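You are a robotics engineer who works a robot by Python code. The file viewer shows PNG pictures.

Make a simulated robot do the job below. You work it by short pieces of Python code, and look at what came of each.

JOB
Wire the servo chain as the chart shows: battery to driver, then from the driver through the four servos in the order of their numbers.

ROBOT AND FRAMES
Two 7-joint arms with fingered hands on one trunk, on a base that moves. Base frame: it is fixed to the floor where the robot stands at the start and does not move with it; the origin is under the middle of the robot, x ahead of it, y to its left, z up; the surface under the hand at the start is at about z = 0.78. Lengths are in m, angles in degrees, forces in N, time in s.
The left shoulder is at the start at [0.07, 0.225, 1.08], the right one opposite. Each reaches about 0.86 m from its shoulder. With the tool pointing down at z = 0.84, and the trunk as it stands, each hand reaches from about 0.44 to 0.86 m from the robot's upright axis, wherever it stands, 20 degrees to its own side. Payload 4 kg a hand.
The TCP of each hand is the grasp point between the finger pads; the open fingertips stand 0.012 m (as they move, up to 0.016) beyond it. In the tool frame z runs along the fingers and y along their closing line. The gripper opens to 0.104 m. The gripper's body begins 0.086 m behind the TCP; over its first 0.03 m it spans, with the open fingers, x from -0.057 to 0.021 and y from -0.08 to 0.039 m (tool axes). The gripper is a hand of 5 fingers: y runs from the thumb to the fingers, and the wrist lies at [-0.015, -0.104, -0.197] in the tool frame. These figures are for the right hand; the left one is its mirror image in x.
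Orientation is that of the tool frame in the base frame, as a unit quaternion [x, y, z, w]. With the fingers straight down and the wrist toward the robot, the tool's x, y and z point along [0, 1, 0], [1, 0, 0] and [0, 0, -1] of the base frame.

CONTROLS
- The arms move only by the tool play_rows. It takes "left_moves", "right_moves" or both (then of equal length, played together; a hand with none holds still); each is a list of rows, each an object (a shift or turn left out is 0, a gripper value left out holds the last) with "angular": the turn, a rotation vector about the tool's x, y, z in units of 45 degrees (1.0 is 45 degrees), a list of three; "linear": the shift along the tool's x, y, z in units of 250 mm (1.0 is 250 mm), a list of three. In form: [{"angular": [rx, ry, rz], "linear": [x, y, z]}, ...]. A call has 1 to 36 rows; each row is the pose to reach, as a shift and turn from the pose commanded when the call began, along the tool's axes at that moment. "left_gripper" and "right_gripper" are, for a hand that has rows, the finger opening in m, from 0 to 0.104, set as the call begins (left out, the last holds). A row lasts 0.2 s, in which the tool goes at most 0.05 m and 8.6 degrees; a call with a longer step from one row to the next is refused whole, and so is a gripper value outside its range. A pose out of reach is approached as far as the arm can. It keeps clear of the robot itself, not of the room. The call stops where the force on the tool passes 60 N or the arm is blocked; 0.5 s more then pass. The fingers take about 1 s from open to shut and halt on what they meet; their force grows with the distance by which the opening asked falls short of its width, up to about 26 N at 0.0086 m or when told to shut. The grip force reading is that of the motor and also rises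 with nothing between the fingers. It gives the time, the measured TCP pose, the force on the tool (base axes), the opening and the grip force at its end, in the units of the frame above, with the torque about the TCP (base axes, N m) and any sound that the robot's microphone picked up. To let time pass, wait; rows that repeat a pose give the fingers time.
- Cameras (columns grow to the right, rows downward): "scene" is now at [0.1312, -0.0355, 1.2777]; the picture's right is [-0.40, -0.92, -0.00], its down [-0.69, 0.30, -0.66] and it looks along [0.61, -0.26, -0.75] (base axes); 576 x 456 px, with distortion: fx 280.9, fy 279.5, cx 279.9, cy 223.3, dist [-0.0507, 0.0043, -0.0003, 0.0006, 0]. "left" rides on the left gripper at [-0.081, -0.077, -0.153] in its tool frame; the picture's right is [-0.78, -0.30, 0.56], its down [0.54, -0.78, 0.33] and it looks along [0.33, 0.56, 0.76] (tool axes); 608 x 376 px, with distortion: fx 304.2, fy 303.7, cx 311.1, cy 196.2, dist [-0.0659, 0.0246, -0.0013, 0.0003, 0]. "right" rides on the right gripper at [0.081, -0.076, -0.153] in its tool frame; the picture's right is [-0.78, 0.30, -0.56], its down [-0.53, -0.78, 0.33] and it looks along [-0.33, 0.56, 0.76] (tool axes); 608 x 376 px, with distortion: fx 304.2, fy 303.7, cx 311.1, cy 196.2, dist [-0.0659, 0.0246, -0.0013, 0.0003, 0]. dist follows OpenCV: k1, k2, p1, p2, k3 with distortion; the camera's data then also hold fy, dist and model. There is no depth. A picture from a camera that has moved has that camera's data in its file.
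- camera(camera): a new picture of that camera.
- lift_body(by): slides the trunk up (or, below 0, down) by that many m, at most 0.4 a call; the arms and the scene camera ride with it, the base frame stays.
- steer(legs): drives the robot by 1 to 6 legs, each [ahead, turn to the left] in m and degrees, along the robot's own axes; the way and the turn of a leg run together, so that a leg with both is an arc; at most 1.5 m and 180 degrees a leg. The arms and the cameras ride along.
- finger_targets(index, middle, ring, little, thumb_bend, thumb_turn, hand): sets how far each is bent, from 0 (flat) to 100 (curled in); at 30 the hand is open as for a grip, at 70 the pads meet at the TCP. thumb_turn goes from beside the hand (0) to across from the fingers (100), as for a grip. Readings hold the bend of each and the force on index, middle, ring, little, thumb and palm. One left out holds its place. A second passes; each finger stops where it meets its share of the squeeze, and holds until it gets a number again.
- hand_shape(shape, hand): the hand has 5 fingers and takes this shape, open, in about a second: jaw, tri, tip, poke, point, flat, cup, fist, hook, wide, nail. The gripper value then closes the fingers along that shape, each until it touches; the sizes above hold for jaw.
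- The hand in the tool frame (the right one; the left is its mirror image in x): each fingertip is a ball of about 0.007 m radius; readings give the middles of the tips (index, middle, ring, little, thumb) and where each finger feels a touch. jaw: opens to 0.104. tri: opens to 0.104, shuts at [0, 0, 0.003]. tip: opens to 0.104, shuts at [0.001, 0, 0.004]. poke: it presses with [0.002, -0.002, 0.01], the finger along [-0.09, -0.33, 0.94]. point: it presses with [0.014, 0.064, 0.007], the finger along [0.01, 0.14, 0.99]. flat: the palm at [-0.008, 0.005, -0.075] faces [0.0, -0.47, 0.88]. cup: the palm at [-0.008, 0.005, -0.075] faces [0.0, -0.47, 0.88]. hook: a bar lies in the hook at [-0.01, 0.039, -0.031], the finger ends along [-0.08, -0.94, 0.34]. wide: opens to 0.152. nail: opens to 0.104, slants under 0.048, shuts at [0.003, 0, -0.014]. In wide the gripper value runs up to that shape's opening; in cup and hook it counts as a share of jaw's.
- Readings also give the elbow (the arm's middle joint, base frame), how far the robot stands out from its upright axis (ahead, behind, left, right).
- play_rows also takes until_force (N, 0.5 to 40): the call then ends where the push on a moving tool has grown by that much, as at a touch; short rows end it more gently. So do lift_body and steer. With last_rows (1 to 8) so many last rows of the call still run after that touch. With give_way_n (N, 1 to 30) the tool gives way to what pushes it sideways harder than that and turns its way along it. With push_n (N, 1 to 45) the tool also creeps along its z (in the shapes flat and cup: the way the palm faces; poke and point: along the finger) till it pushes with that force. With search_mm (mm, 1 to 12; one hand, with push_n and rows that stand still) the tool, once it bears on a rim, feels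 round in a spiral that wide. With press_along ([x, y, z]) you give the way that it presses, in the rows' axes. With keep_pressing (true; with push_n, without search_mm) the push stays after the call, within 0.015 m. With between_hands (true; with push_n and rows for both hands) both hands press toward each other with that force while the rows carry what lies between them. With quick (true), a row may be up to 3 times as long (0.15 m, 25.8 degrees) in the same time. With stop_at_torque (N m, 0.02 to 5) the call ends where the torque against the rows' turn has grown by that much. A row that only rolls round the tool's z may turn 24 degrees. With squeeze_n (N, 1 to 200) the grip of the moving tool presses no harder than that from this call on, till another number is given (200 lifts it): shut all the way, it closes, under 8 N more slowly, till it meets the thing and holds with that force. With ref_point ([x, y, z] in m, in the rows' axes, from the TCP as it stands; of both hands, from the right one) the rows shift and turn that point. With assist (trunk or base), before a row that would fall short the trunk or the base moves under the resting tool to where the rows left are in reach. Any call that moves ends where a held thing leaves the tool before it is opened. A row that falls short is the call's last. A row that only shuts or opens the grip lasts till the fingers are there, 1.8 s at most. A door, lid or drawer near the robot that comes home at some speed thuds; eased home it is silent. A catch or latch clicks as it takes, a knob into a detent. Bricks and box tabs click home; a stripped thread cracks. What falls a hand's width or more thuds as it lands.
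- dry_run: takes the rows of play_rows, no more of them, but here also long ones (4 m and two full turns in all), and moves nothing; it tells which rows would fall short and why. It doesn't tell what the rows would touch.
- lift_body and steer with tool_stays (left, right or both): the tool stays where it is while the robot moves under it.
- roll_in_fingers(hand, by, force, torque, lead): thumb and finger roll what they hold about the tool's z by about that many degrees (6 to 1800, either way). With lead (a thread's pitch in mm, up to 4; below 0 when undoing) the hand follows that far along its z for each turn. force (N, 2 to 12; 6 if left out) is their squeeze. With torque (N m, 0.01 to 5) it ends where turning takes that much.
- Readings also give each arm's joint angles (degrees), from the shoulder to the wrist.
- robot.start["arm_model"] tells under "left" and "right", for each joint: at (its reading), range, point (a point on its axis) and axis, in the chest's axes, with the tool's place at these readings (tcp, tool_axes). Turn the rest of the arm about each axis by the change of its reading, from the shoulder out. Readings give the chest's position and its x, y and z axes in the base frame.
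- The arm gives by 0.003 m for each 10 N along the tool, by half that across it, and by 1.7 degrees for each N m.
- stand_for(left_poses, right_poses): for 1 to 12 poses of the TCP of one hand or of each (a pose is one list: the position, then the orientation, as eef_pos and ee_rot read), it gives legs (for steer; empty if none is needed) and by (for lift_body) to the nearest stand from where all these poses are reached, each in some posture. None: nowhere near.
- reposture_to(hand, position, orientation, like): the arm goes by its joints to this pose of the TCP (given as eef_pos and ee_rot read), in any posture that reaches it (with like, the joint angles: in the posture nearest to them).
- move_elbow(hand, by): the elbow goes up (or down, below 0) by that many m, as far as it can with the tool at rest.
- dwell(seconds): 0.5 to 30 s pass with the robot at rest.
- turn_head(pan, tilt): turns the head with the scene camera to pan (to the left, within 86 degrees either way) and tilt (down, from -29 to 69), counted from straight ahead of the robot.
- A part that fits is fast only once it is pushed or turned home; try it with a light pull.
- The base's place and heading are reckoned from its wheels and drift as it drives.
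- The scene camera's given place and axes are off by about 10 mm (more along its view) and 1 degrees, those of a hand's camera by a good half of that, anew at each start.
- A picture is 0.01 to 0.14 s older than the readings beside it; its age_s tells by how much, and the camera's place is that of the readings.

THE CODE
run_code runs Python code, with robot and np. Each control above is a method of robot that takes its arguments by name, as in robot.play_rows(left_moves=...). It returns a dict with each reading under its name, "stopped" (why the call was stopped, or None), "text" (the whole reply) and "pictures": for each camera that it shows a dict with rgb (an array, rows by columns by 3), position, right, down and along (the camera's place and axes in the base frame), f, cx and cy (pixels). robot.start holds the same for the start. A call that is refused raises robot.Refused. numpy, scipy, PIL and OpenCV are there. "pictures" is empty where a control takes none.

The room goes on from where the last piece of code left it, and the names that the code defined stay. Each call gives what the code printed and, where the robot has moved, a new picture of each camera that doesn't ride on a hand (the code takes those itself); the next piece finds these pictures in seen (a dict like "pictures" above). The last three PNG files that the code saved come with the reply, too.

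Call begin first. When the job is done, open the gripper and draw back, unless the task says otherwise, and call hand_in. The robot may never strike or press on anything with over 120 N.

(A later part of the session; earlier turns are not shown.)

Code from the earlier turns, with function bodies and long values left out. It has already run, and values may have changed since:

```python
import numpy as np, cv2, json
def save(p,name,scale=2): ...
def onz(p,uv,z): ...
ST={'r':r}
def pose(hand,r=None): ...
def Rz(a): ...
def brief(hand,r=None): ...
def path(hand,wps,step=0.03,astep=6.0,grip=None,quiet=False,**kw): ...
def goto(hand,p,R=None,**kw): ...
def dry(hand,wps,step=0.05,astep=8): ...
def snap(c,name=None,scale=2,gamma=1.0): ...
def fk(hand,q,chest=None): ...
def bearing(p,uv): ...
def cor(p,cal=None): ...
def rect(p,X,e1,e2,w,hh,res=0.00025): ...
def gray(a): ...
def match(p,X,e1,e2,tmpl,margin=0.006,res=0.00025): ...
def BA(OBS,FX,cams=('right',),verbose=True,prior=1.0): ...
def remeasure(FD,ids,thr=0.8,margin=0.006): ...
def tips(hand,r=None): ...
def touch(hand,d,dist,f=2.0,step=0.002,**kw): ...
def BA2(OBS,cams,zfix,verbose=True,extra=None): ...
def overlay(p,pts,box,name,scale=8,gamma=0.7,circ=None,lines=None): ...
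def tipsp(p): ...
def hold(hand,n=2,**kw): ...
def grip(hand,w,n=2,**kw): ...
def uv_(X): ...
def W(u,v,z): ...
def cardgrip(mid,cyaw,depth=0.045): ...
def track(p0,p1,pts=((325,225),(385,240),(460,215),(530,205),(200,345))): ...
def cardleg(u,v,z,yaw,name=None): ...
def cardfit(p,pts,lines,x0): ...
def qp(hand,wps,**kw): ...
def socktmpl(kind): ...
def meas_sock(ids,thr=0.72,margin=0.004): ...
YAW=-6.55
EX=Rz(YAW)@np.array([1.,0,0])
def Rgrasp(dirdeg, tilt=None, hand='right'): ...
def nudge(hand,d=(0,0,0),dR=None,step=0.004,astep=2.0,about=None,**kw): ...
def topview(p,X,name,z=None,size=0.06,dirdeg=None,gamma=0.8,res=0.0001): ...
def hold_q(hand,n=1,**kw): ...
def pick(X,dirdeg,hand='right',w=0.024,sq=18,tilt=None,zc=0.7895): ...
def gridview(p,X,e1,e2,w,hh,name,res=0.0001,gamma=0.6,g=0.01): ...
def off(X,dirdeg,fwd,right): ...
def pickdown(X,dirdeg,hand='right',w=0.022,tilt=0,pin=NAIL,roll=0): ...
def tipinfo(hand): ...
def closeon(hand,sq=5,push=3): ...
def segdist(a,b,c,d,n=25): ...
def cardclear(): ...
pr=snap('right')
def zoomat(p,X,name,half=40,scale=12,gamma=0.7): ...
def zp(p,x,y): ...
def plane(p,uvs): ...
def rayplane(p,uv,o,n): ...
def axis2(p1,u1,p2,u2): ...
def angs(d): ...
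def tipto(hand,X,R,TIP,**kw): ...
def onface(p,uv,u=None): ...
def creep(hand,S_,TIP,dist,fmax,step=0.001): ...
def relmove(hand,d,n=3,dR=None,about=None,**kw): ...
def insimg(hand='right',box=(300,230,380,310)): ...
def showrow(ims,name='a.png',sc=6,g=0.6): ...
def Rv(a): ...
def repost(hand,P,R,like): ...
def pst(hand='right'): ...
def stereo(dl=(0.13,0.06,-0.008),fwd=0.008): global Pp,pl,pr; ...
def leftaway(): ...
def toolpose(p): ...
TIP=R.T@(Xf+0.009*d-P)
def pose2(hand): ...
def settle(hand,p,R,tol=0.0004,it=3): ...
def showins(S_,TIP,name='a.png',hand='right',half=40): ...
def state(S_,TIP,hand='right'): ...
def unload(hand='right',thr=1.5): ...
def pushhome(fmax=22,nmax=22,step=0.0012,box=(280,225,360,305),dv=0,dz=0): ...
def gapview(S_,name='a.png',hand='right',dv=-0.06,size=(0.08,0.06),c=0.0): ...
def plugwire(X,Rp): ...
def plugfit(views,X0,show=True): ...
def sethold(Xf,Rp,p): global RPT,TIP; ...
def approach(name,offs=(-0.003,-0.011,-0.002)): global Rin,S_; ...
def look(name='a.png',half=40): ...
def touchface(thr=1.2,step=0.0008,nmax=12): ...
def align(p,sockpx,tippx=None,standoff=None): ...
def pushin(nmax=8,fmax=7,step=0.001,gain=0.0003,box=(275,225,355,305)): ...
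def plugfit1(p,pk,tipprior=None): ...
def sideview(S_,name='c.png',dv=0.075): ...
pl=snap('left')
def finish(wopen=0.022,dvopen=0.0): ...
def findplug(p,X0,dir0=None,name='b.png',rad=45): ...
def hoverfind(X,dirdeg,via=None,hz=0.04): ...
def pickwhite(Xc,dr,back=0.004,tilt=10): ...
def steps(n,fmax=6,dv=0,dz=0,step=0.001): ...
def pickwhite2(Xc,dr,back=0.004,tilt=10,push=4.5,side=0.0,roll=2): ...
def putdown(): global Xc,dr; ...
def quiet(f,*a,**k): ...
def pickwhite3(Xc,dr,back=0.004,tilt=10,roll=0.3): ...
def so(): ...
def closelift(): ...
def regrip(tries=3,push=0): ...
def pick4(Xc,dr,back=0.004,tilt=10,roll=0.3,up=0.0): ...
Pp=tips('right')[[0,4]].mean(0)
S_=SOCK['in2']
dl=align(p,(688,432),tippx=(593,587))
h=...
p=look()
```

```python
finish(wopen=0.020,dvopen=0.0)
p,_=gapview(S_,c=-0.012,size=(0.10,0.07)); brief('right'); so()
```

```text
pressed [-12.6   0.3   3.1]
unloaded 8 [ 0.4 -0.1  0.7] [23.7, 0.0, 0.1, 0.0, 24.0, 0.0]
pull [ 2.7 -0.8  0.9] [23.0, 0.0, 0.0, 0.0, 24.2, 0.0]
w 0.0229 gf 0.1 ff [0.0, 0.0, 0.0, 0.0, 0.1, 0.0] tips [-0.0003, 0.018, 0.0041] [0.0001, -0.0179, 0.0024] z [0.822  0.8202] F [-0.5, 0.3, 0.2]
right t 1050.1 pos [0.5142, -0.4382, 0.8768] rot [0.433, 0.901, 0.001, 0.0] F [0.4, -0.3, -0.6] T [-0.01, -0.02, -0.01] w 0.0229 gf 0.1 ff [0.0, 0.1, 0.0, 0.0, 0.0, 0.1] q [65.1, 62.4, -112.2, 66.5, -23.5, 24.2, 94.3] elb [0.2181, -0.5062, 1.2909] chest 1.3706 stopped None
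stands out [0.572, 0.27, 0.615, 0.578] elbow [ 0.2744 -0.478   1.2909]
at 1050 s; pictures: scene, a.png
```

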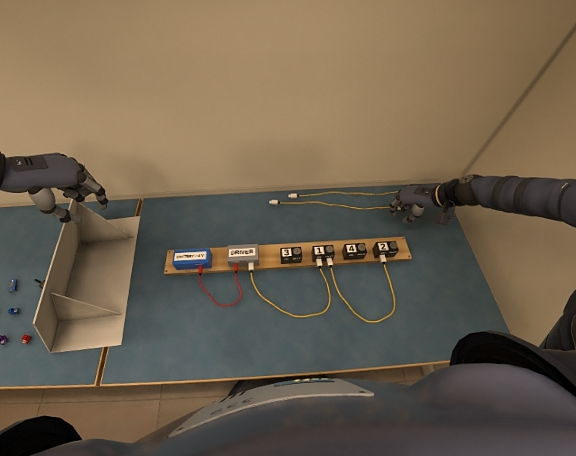

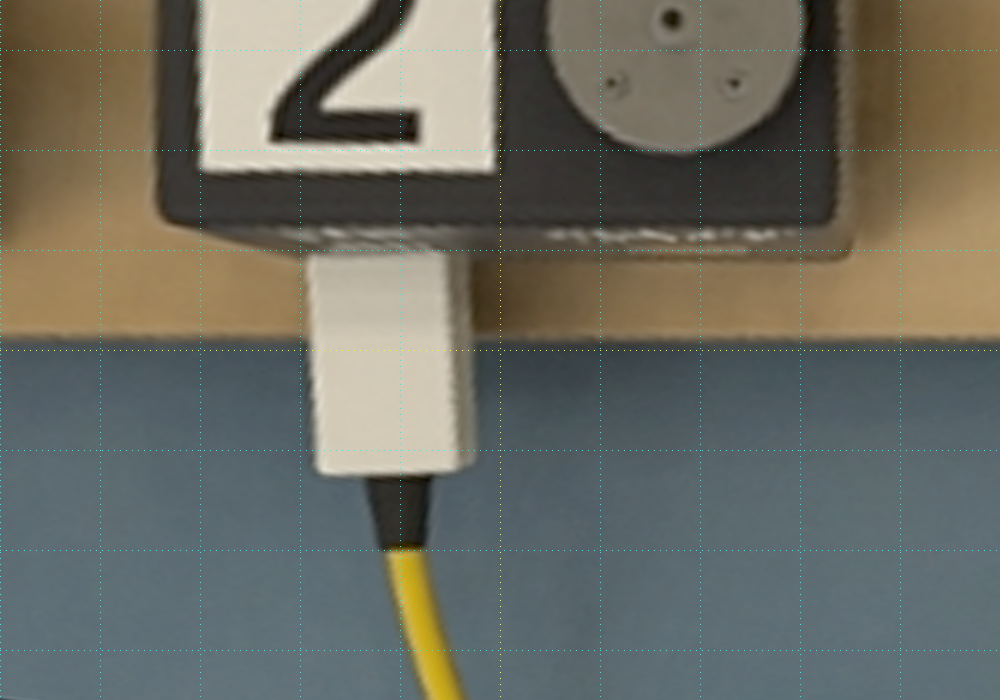

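```python
sp=snap('scene'); X=onz(sp,(401,207),0.777); print(X,uv_(X)); XC=onz(sp,(414,190),0.777); print(XC,uv_(XC))
Rg=Rgrasp(-96,10)
dry('right',[(np.r_[X[:2],0.88],Rg),(np.r_[X[:2],0.792],Rg)])
dry('right',[(np.r_[XC[:2],0.88],Rg),(np.r_[XC[:2],0.792],Rg)]);
```

```text
[ 0.5973 -0.5154  0.777 ] [ 0.6522 -0.4439  0.777 ]
[ 0.6598 -0.592   0.777 ] [ 0.723  -0.5129  0.777 ]
every row is in reach
right fingertips at the last pose, as now bent (base frame): [[0.615, -0.519, 0.788], [0.593, -0.515, 0.84], [0.589, -0.53, 0.85], [0.586, -0.54, 0.858], [0.579, -0.515, 0.789]]
right hand would fall short: row 6, 7, 8 (row 6: the arm is stretched; short by 0.029 m and 6.0 degrees; the last pose is in reach with the trunk moved by -0.15 m; with assist the robot looks for a place from which the rows are in reach)
right fingertips at the last pose, as now bent (base frame): [[0.677, -0.595, 0.788], [0.656, -0.592, 0.839], [0.651, -0.607, 0.85], [0.648, -0.616, 0.858], [0.641, -0.591, 0.789]]
at 1050 s; pictures: scene
```

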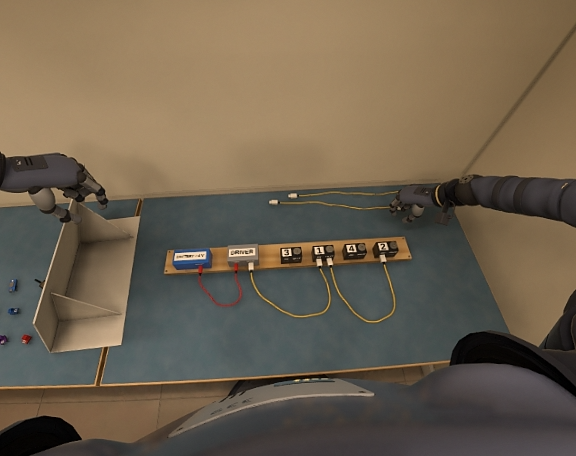

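```python
Xc,dr=hoverfind(X,-96,via=[(W(0.58,-0.40,0.92),Rgrasp(-40,10))]); so()
```

```text
right t 1054.2 pos [0.5986, -0.5155, 0.8281] rot [0.742, 0.665, -0.067, 0.059] F [-0.2, -0.6, 1.1] T [0.02, 0.01, -0.01] w 0.0404 gf 0.0 ff [0.1, 0.0, 0.0, 0.0, 0.0, 0.1] q [69.2, 41.6, -138.0, 45.6, 36.7, -5.8, 86.1] elb [0.3066, -0.4351, 1.2662] chest 1.3676 stopped None
centre [ 0.6572 -0.4411  0.    ] dir -102.8 cost 0.046
stands out [0.651, 0.27, 0.615, 0.565] elbow [ 0.3542 -0.3973  1.2662]
at 1054 s; pictures: scene, a.png, b.png
```

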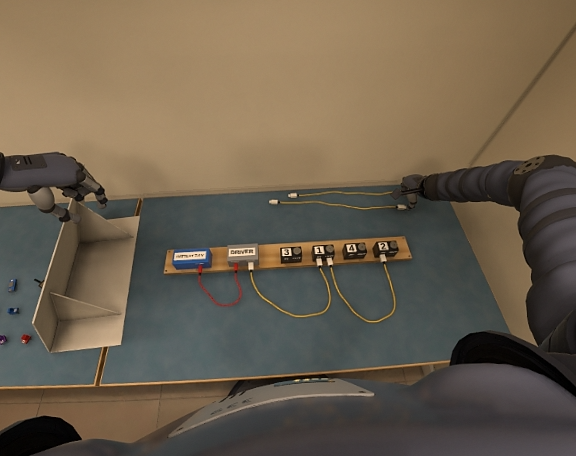

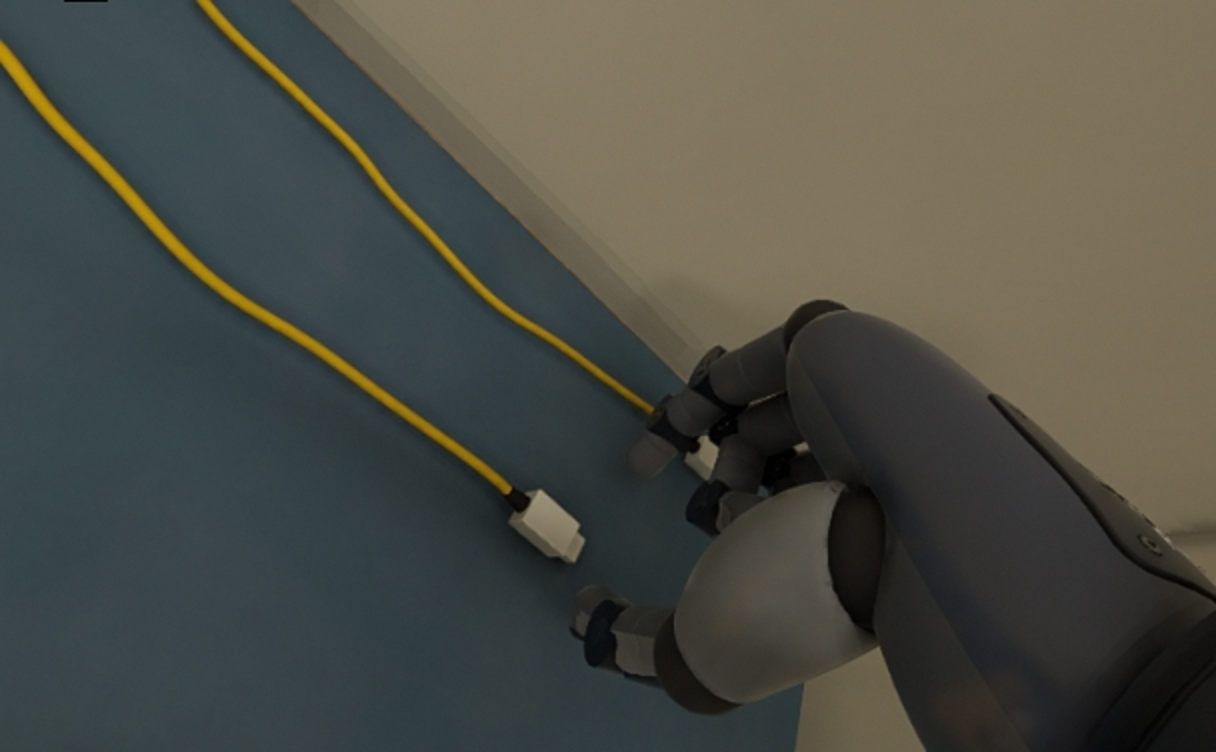

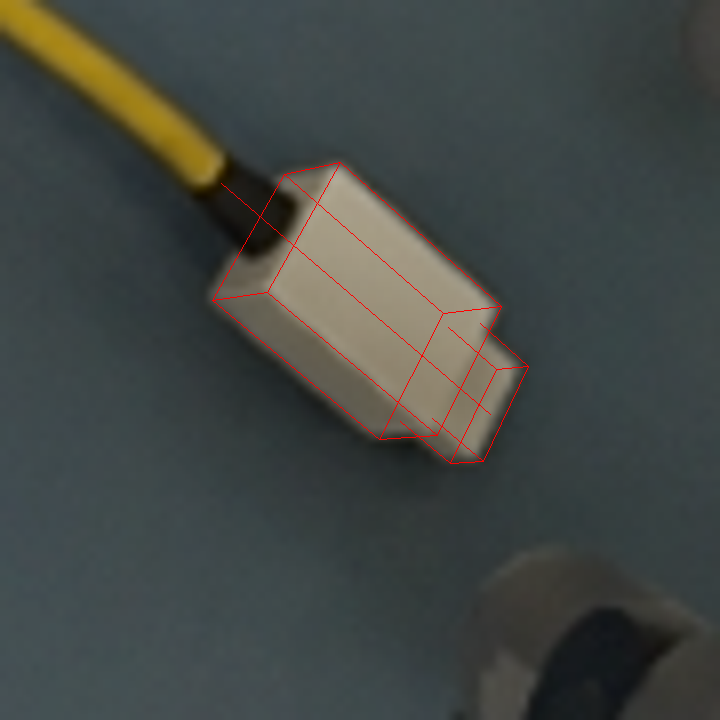

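```python
print(pick4(Xc,dr,back=0.0045)); brief('right')
```

```text
touch at [[0.6203685332421247, -0.5123744704002177, 0.7885163921408612], [0.583953234404034, -0.5042555408208371, 0.7901592533698167]] [0.0, 0.0, 0.0, 0.1, 0.0, 0.1] True
rest force [0.03, -0.23, 0.63] [0.2, 0.1, 0.1, 0.1, 0.4, 0.0]
w 0.01 gf 6.4 ff [6.7, 0.0, 0.0, 0.0, 6.1, 0.0] tips [0.0009, 0.011, 0.0037] [-0.0001, -0.014, 0.002] z [0.7893 0.791 ] F [0.4, -0.5, 1.0]
w 0.0085 gf 2.9 ff [3.2, 0.1, 0.1, 0.0, 3.1, 0.0] tips [0.0016, 0.0128, 0.0054] [-0.0005, -0.0138, 0.0032] z [0.7909 0.7933] F [1.1, 0.1, -0.5]
False
right t 1067.4 pos [0.602, -0.5077, 0.7964] rot [0.778, 0.622, -0.067, 0.057] F [1.1, 0.1, -0.5] T [0.02, 0.01, 0.01] w 0.0085 gf 2.9 ff [3.2, 0.1, 0.1, 0.0, 3.1, 0.0] q [57.8, 38.0, -118.7, 34.9, 55.1, -11.3, 60.4] elb [0.2926, -0.4119, 1.2168] chest 1.3704 stopped None
at 1067 s; pictures: scene, c.png
```

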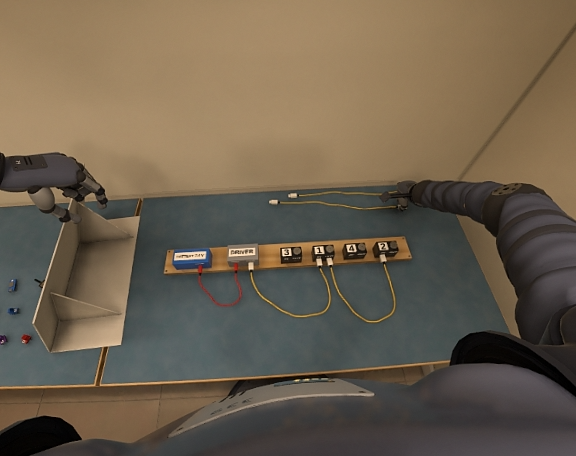

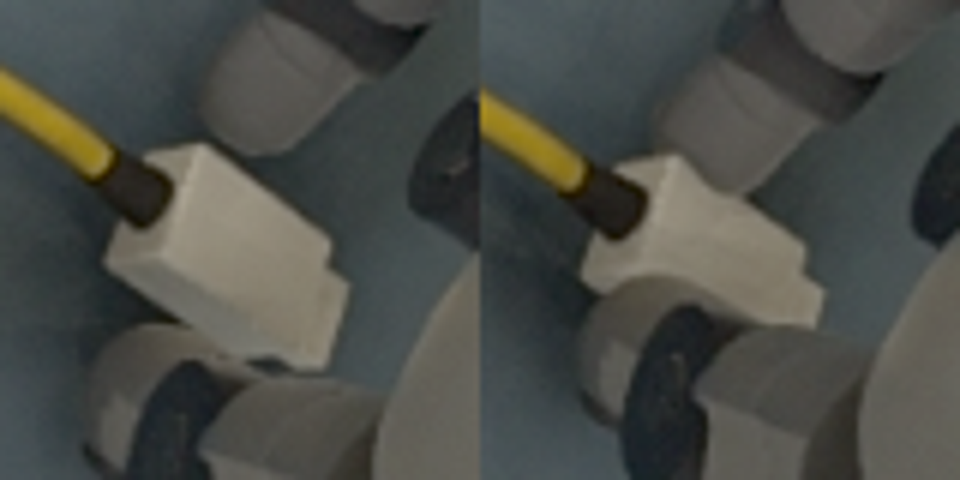

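```python
regrip(3)
```

```text
w 0.0081 gf 3.1 ff [4.0, 0.0, 0.1, 0.0, 3.3, 0.0] tips [0.0016, 0.0128, 0.0054] [-0.0005, -0.0138, 0.0032] z [0.7873 0.7897] F [-0.7, 0.4, 0.4]
w 0.0201 gf 0.1 ff [0.1, 0.0, 0.0, 0.1, 0.0, 0.1] tips [0.0002, 0.017, 0.004] [0.0002, -0.0185, 0.0033] z [0.7888 0.7893] F [0.5, 0.1, 1.0]
w 0.0076 gf 5.4 ff [7.2, 0.1, 0.0, 0.0, 6.4, 0.1] tips [0.0011, 0.0103, 0.0049] [-0.0004, -0.0139, 0.0033] z [0.7878 0.7895] F [0.5, -0.2, 1.1]
w 0.0046 gf 6.1 ff [6.4, 0.0, 0.1, 0.1, 6.3, 0.0] tips [0.0011, 0.0103, 0.0049] [0.0011, -0.0126, 0.0046] z [0.7925 0.7927] F [0.1, -0.1, 0.2]
w 0.0053 gf 20.2 ff [19.9, 0.1, 0.0, 0.0, 20.0, 0.0] tips [0.0008, 0.0102, 0.0042] [0.0003, -0.013, 0.0034] z [0.7986 0.7993] F [-0.8, 0.8, 0.4]
at 1082 s; pictures: scene, c.png
```

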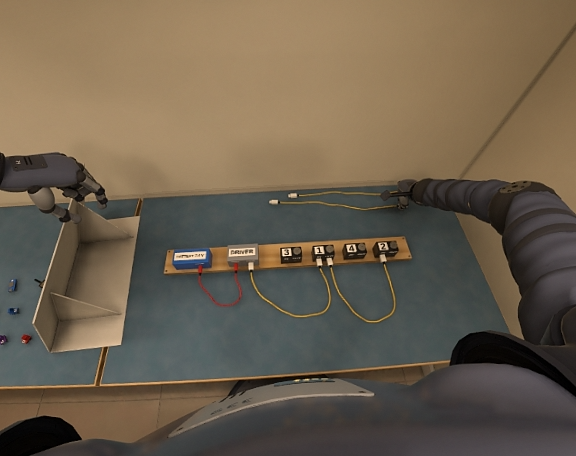

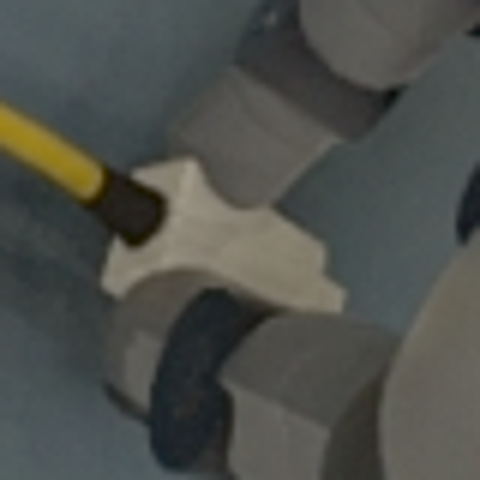

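```python
Rg=Rgrasp(-100,10)
qp('right',[(W(0.655,-0.425,0.90),Rg),(W(0.655,-0.355,1.05),Rgrasp(-92,10))],step=0.012); brief('right')
qp('right',[(W(0.65,-0.26,1.18),Rgrasp(-75,10)),(W(0.635,-0.20,1.31),Rgrasp(-60,10))],step=0.012); brief('right'); so(); hold_q('right',5)
snap('right','a.png');
```

```text
right t 1087.0 pos [0.6102, -0.429, 1.0506] rot [0.72, 0.689, -0.061, 0.059] F [1.1, -0.7, -0.5] T [0.03, -0.02, -0.03] w 0.0053 gf 20.1 ff [19.9, 0.0, 0.0, 0.0, 19.8, 0.0] q [92.2, 62.6, -114.9, 88.4, 55.3, -42.3, 46.3] elb [0.239, -0.5106, 1.3691] chest 1.3709 stopped None
right t 1092.6 pos [0.6052, -0.2705, 1.3099] rot [0.496, 0.864, -0.043, 0.077] F [-0.5, -0.3, -0.5] T [0.0, 0.0, -0.03] w 0.0051 gf 19.8 ff [20.8, 0.0, 0.0, 0.0, 20.8, 0.1] q [115.8, 55.3, -101.8, 94.8, 90.3, -63.0, 8.0] elb [0.2536, -0.4829, 1.4553] chest 1.371 stopped None
stands out [0.65, 0.27, 0.615, 0.557] elbow [ 0.307  -0.4508  1.4553]
at 1094 s; pictures: scene, a.png
```

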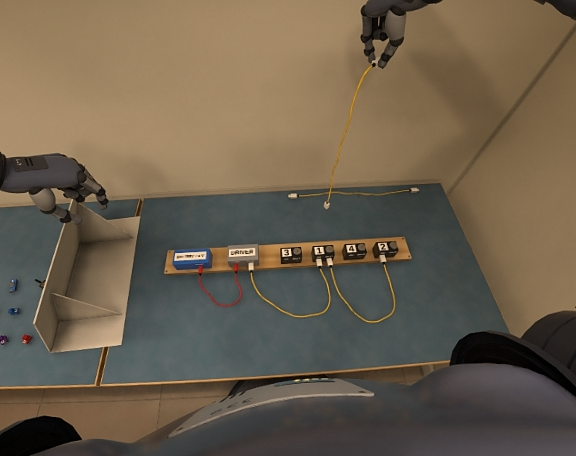

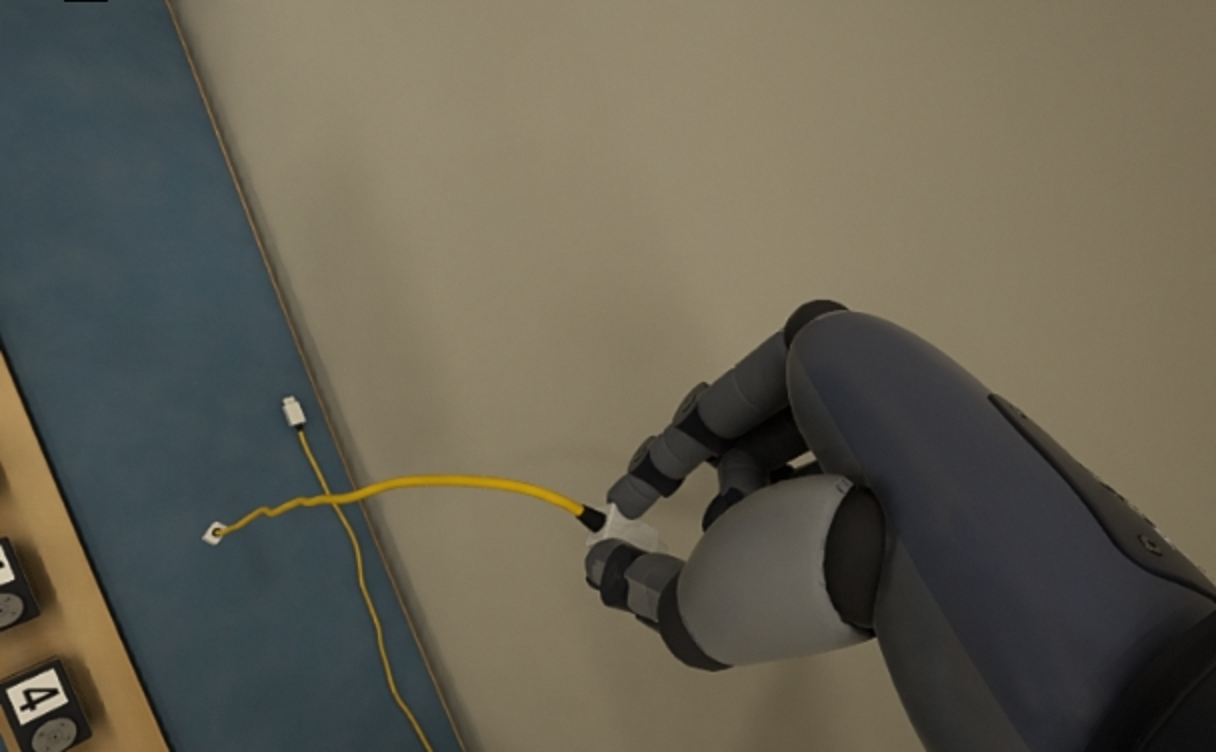

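```python
def carrylay():
    qp('right',[(W(0.50,-0.33,1.315),Rgrasp(-50,10)),(W(0.40,-0.45,1.305),Rgrasp(-50,10))],step=0.011); brief('right'); so()
    qp('right',[(W(0.40,-0.51,1.245),Rgrasp(-62,10))],step=0.007); hold_q('right',10); brief('right'); so()
    save(snap('scene'),'d.png') if False else None
    qp('right',[(W(0.40,-0.51,1.225),None),(W(0.38,-0.478,1.20),None),(W(0.34,-0.42,1.14),None)],step=0.007); brief('right'); so()
carrylay()
qp('right',[(W(0.32,-0.32,1.04),Rgrasp(-45,10)),(W(0.33,-0.19,0.95),Rgrasp(-20,9)),(W(0.365,-0.09,0.895),Rgrasp(YAW,8))],step=0.012); brief('right'); so()
stereo(dl=(0.125,0.06,-0.015),fwd=0.005)
```

```text
right t 1101.3 pos [0.3451, -0.4915, 1.3063] rot [0.422, 0.902, -0.037, 0.079] F [0.3, -0.3, -0.4] T [-0.02, -0.02, -0.04] w 0.005 gf 20.1 ff [20.3, 0.0, 0.1, 0.1, 20.2, 0.0] q [129.1, 108.1, -92.0, 111.8, 105.9, -91.1, -33.7] elb [0.0078, -0.5467, 1.3139] chest 1.3683 stopped None
stands out [0.52, 0.27, 0.615, 0.606] elbow [ 0.0701 -0.5422  1.3139]
right t 1106.4 pos [0.34, -0.5533, 1.2446] rot [0.512, 0.855, -0.042, 0.074] F [0.3, 0.0, 0.5] T [-0.01, 0.02, 0.01] w 0.005 gf 19.9 ff [20.3, 0.0, 0.0, 0.1, 20.2, 0.0] q [126.6, 115.7, -97.8, 108.9, 97.1, -83.3, -36.3] elb [-0.0261, -0.5334, 1.2945] chest 1.37 stopped None
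stands out [0.52, 0.27, 0.615, 0.634] elbow [ 0.0349 -0.5329  1.2945]
right t 1111.7 pos [0.2901, -0.456, 1.1404] rot [0.512, 0.855, -0.042, 0.074] F [-0.5, 0.4, 0.5] T [-0.01, -0.03, -0.04] w 0.005 gf 19.5 ff [20.3, 0.0, 0.1, 0.1, 20.4, 0.0] q [121.8, 133.7, -110.7, 133.0, 85.7, -69.8, -30.6] elb [-0.1085, -0.4764, 1.2511] chest 1.3694 stopped None
stands out [0.52, 0.27, 0.615, 0.549] elbow [-0.0534 -0.4857  1.2511]
right t 1119.4 pos [0.3525, -0.1315, 0.8919] rot [0.058, 0.996, -0.004, 0.071] F [-0.3, -0.4, -0.7] T [-0.01, -0.01, 0.0] w 0.005 gf 20.1 ff [20.2, 0.0, 0.0, 0.0, 20.2, 0.1] q [73.7, 49.6, -128.7, 114.9, 28.2, -15.7, 17.4] elb [0.2797, -0.4647, 1.2932] chest 1.3677 stopped None
stands out [0.52, 0.27, 0.615, 0.545] elbow [ 0.3309 -0.4298  1.2932]
card clear 0.254 0.149
at 1125 s; pictures: scene, a.png, b.png, c.png
```

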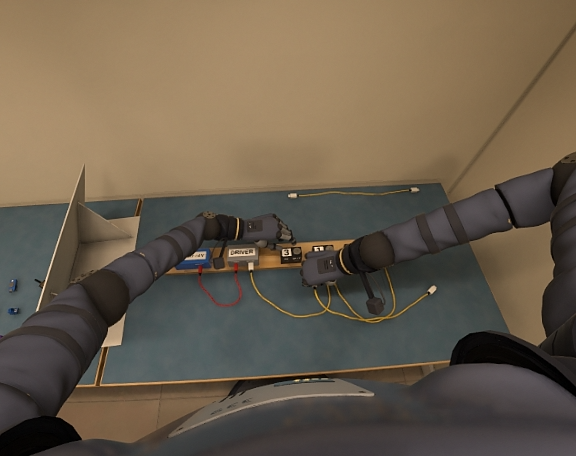

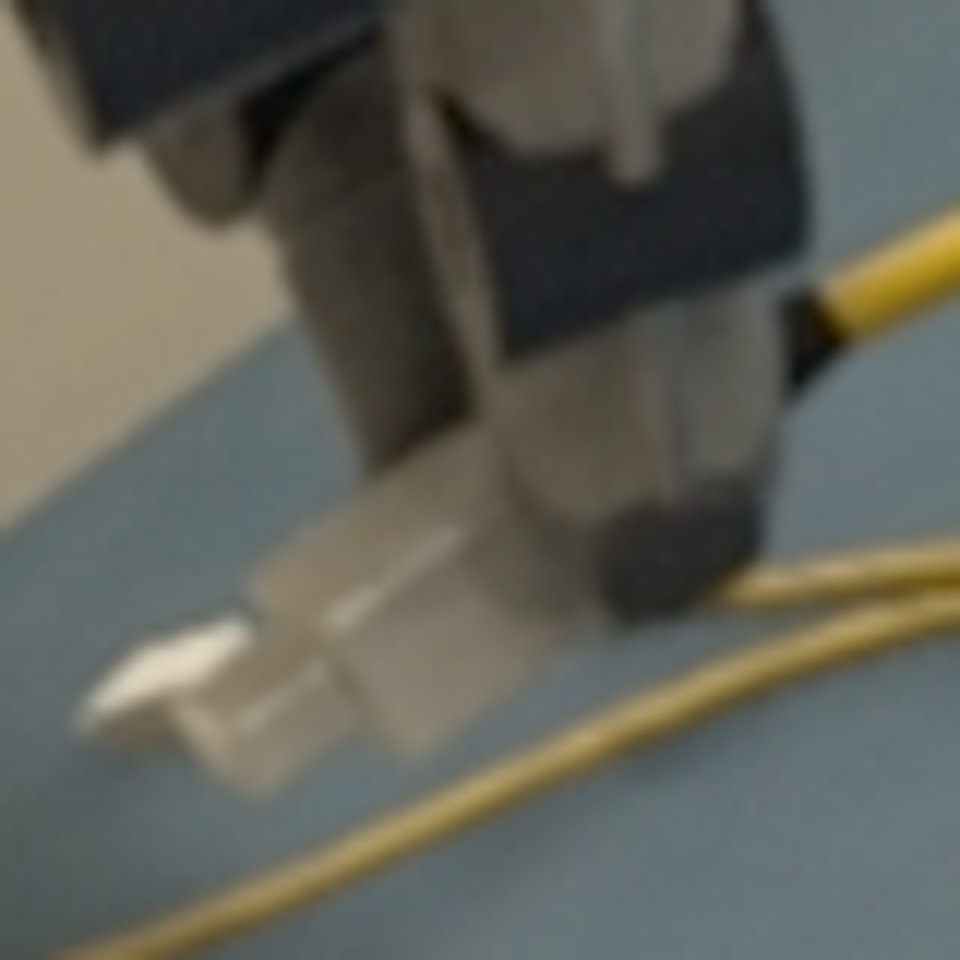

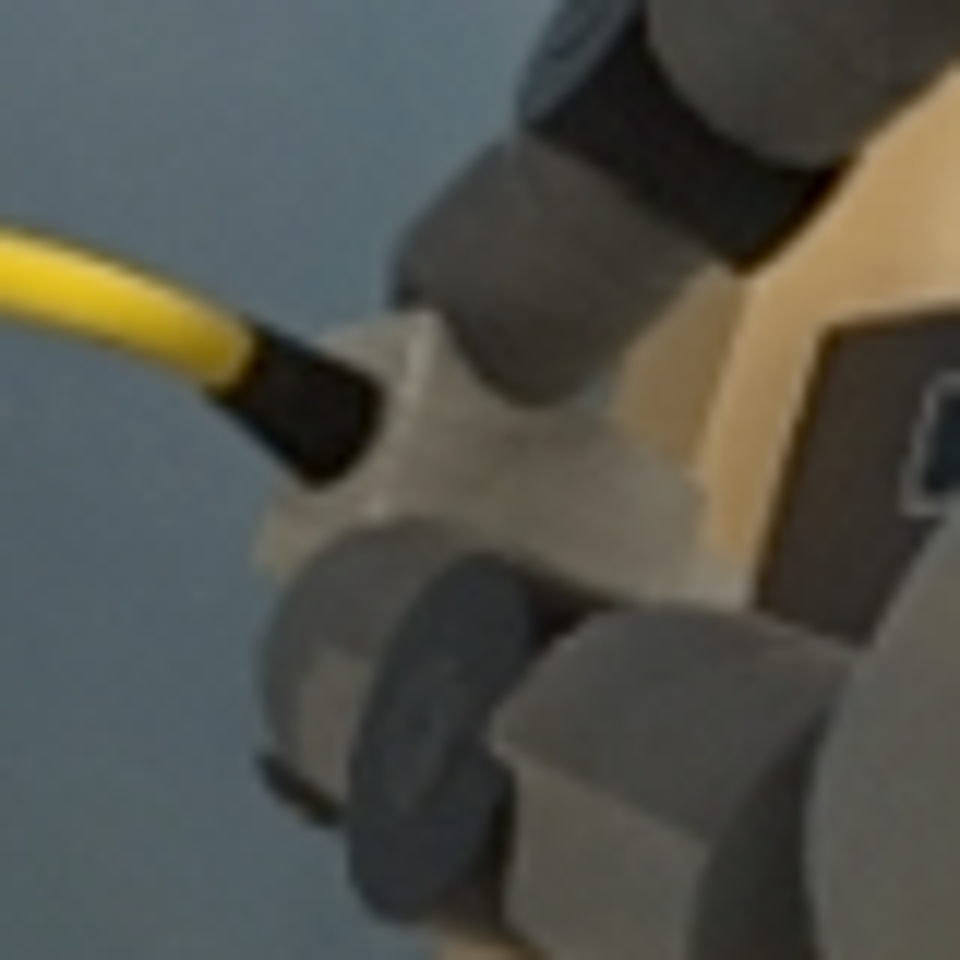

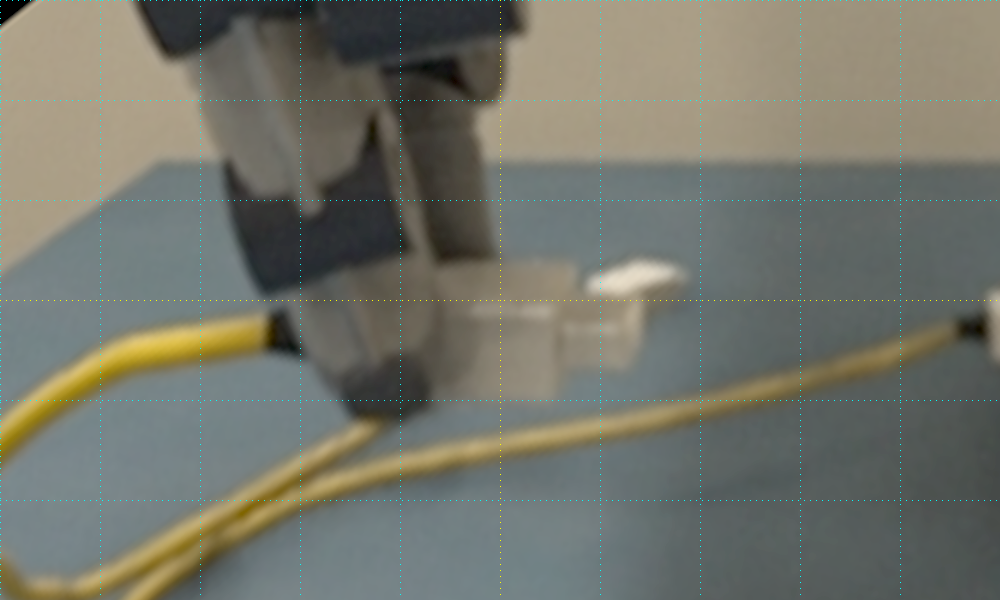

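```python
Xf,Rp=plugfit([(pr,dict(rtl=(430,312), rbr=(250,560), rbl=(315,337), ftl=(708,487), Ttl=(755,575), relief=(228,358))),(pl,dict(ftr=(245,585), ftl=(325,632), fbl=(412,762), Ttr=(165,705), Ttl=(222,735), Tbl=(258,803), relief=(835,318)))],Pp+0.015*EX)
sethold(Xf,Rp,pr); import shutil; shutil.copy('a.png','b.png'); leftaway()
p=approach('in3')
```

```text
front [ 0.3834 -0.0915  0.8859] yaw,pitch(up),roll [ 1.1  0.3 -2.2] off [-1.2  1.6 -0.2] rms px 0.53
TIP [-0.0224 -0.0002  0.0101]
right t 1135.7 pos [0.4338, -0.0894, 0.8247] rot [0.071, 0.995, 0.012, 0.07] F [0.4, -0.4, 0.0] T [0.02, 0.0, -0.03] w 0.005 gf 20.3 ff [20.2, 0.0, 0.1, 0.0, 20.2, 0.0] q [68.6, 31.9, -128.7, 88.0, 34.8, -2.7, 19.1] elb [0.3336, -0.3854, 1.2535] chest 1.3723 stopped None
tip-socket (mm) [ -2.  -11.8  -1.8]
at 1136 s; pictures: scene, b.png, a.png
```

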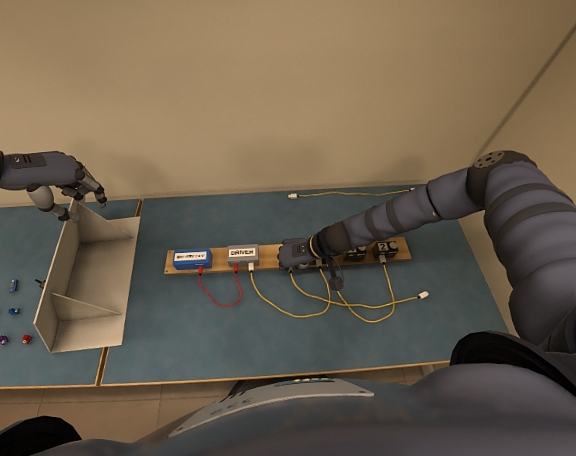

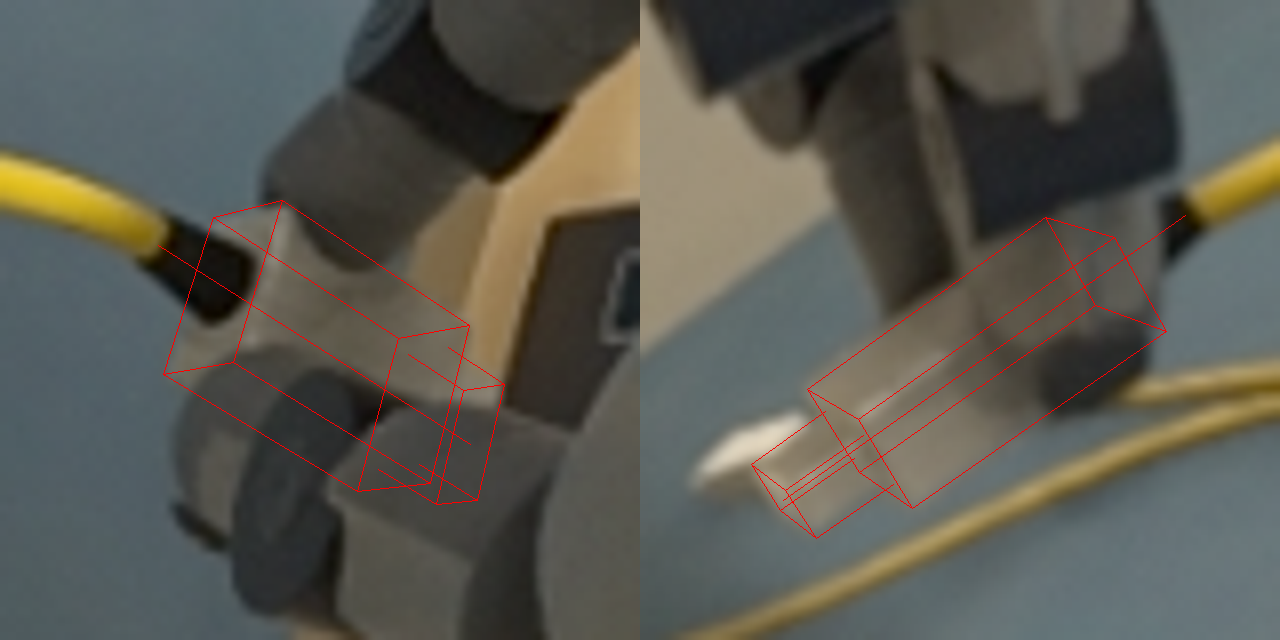

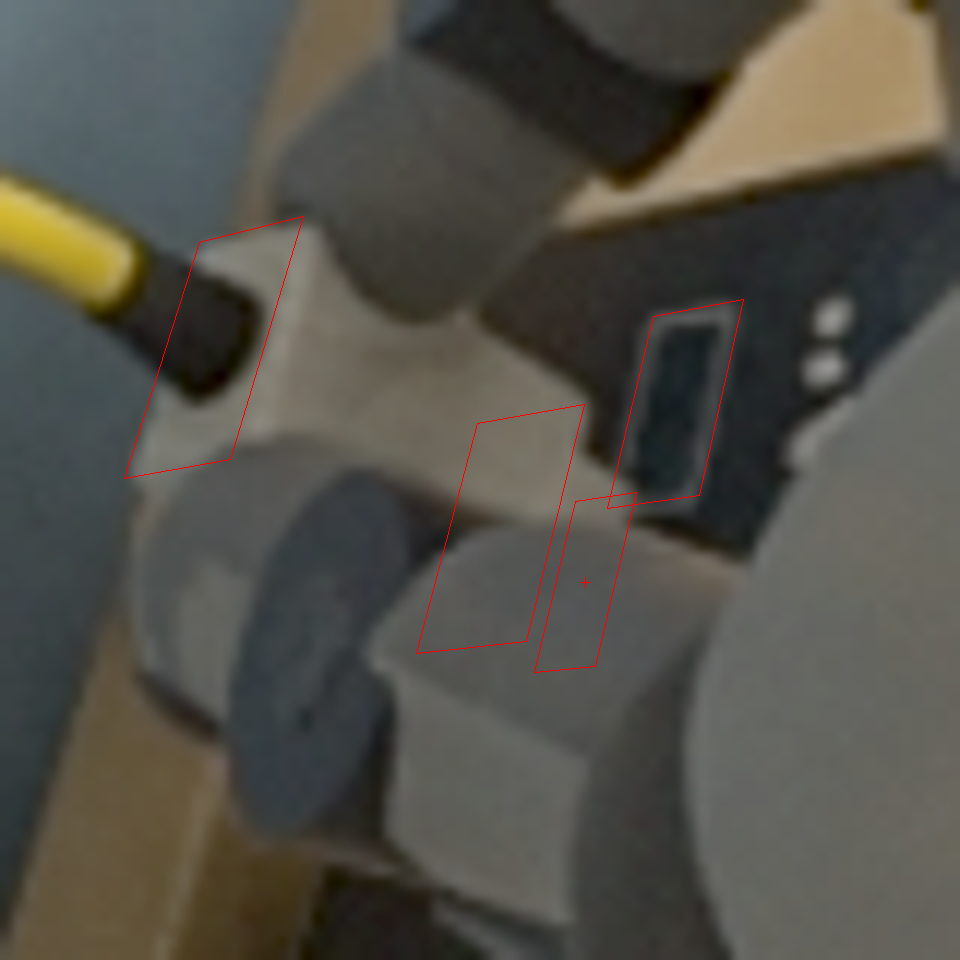

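```python
standoff=0.0028
dl=align(p,(674,411),tippx=(587,572),standoff=standoff)
P,R=pose('right'); T=P+R@TIP
relmove('right',W(0,dl[1]/2,dl[2]),dR=Rz(-3.0),about=T); relmove('right',W(0,dl[1]/2,0)); hold_q('right',3); state(S_,TIP); p=look()
```

```text
offset mm [ 2.8 11.2  1. ]
tip-sock [-2.8 -0.6 -1.9] F [ 0.1 -0.3  0. ] ff [20.3, 0.1, 0.1, 0.0, 20.2, 0.0] w 0.005
tip-socket (mm) [-2.8 -0.6 -1.9]
at 1138 s; pictures: scene, a.png
```

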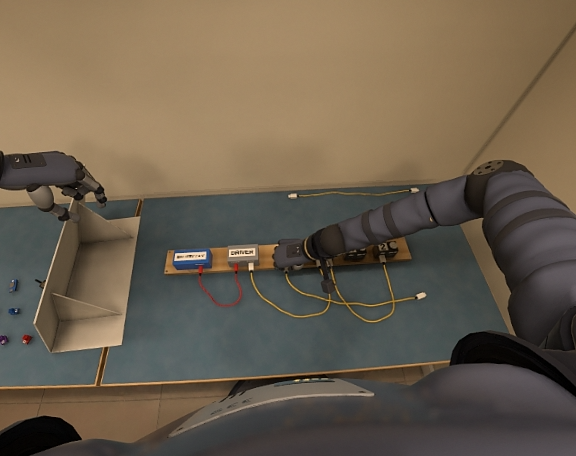

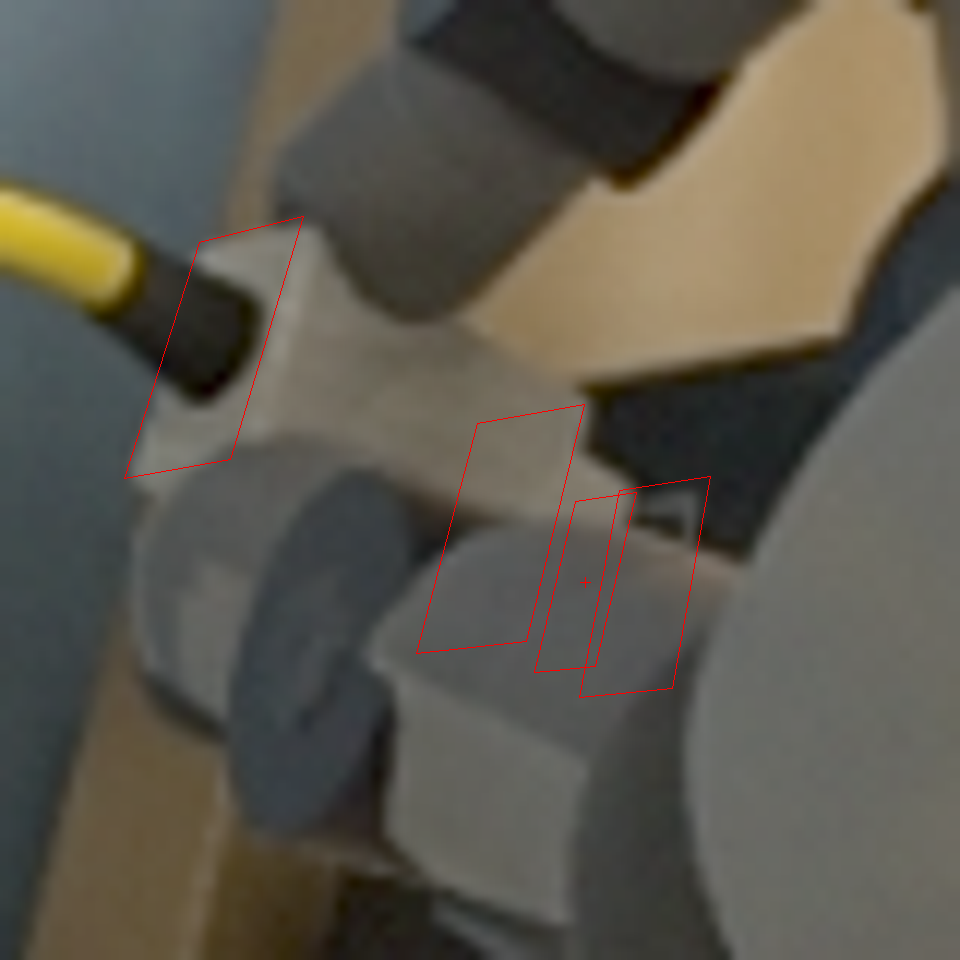

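```python
relmove('right',W(0,-0.0002,0.0007)); steps(8,fmax=3); p=look()
```

```text
tip-sock [-1.4 -0.3 -0.7] F [-0.3 -0.4  0.4] ff [20.3, 0.1, 0.0, 0.0, 20.3, 0.0] w 0.005
tip-sock [-0.3 -1.2  0.9] F [-1.   0.8  0.3] ff [20.6, 0.0, 0.0, 0.0, 20.2, 0.0] w 0.005
tip-sock [ 1.3 -0.3  0.4] F [-1.8  0.4  0.4] ff [20.4, 0.1, 0.0, 0.0, 20.4, 0.0] w 0.005
tip-sock [ 0.9 -0.4  0.7] F [-3.2  0.2  0.4] ff [20.3, 0.0, 0.0, 0.0, 20.5, 0.1] w 0.005
tip-socket (mm) [ 0.9 -0.4  0.7]
at 1142 s; pictures: scene, a.png
```

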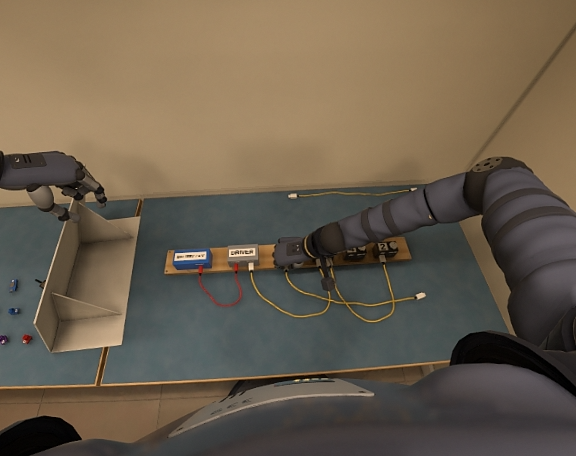

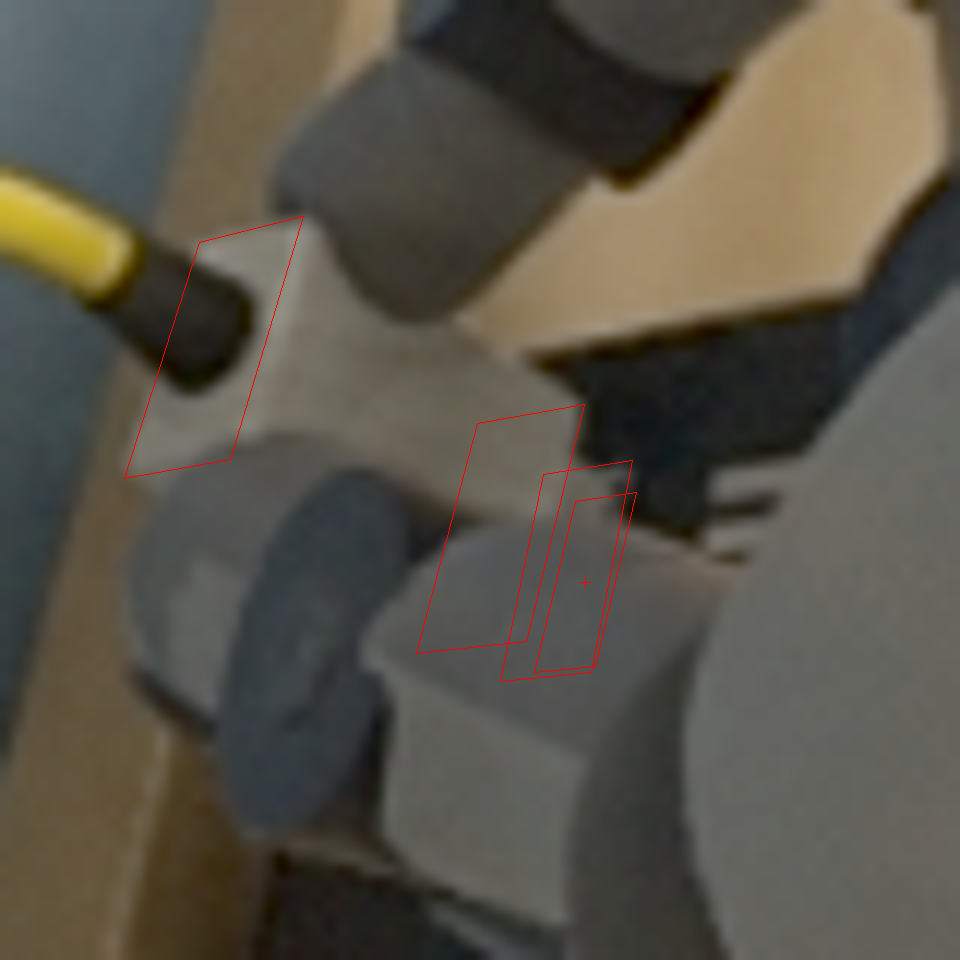

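```python
def pushsnap():
    hold_q('right',4,right_gripper=0.0,squeeze_n=24)
    h=steps(6,fmax=7,dz=-0.0001)
    if not h and abs(uv_(ST['r']['right_mean force'])[1:]).max()<2.5 and ST['r']['right_finger forces'][0]>15: h=steps(7,fmax=13,dz=-0.0001)
    print(h); return look()
p=pushsnap()
```

```text
tip-sock [0.9 0.3 0. ] F [-3.6  0.8  0.6] ff [25.1, 0.0, 0.0, 0.0, 24.6, 0.0] w 0.0051
tip-sock [ 1.6 -0.5 -1.2] F [-4.8  0.3  1. ] ff [25.0, 0.0, 0.0, 0.0, 25.5, 0.0] w 0.0051
tip-sock [ 1.8 -0.4 -0.9] F [-5.8 -0.3  1. ] ff [25.1, 0.0, 0.0, 0.0, 25.8, 0.0] w 0.005
tip-sock [ 3.2 -0.1 -1.2] F [-6.1 -0.3  1.7] ff [25.1, 0.1, 0.1, 0.0, 26.0, 0.0] w 0.005
tip-sock [ 3.2 -0.1 -1.2] F [-6.2 -0.4  1.2] ff [25.0, 0.0, 0.0, 0.0, 25.8, 0.1] w 0.005
tip-sock [3.4 0.8 0.9] F [-7.9 -0.4  1.1] ff [25.0, 0.0, 0.0, 0.0, 25.9, 0.1] w 0.005
tip-sock [3.8 1.  0.5] F [-8.8 -0.3  1.7] ff [24.8, 0.0, 0.0, 0.0, 26.0, 0.1] w 0.005
tip-sock [ 3.8 -0.6 -0.2] F [-9.9 -0.6  2. ] ff [24.7, 0.1, 0.0, 0.1, 26.3, 0.1] w 0.005
['heard: snap']
tip-sock [ 7.  -0.   0.6] F [-7.5 -1.1  1.5] ff [24.4, 0.1, 0.0, 0.1, 26.1, 0.0] w 0.005
True
tip-socket (mm) [ 7.  -0.   0.6]
at 1151 s; pictures: scene, a.png
```

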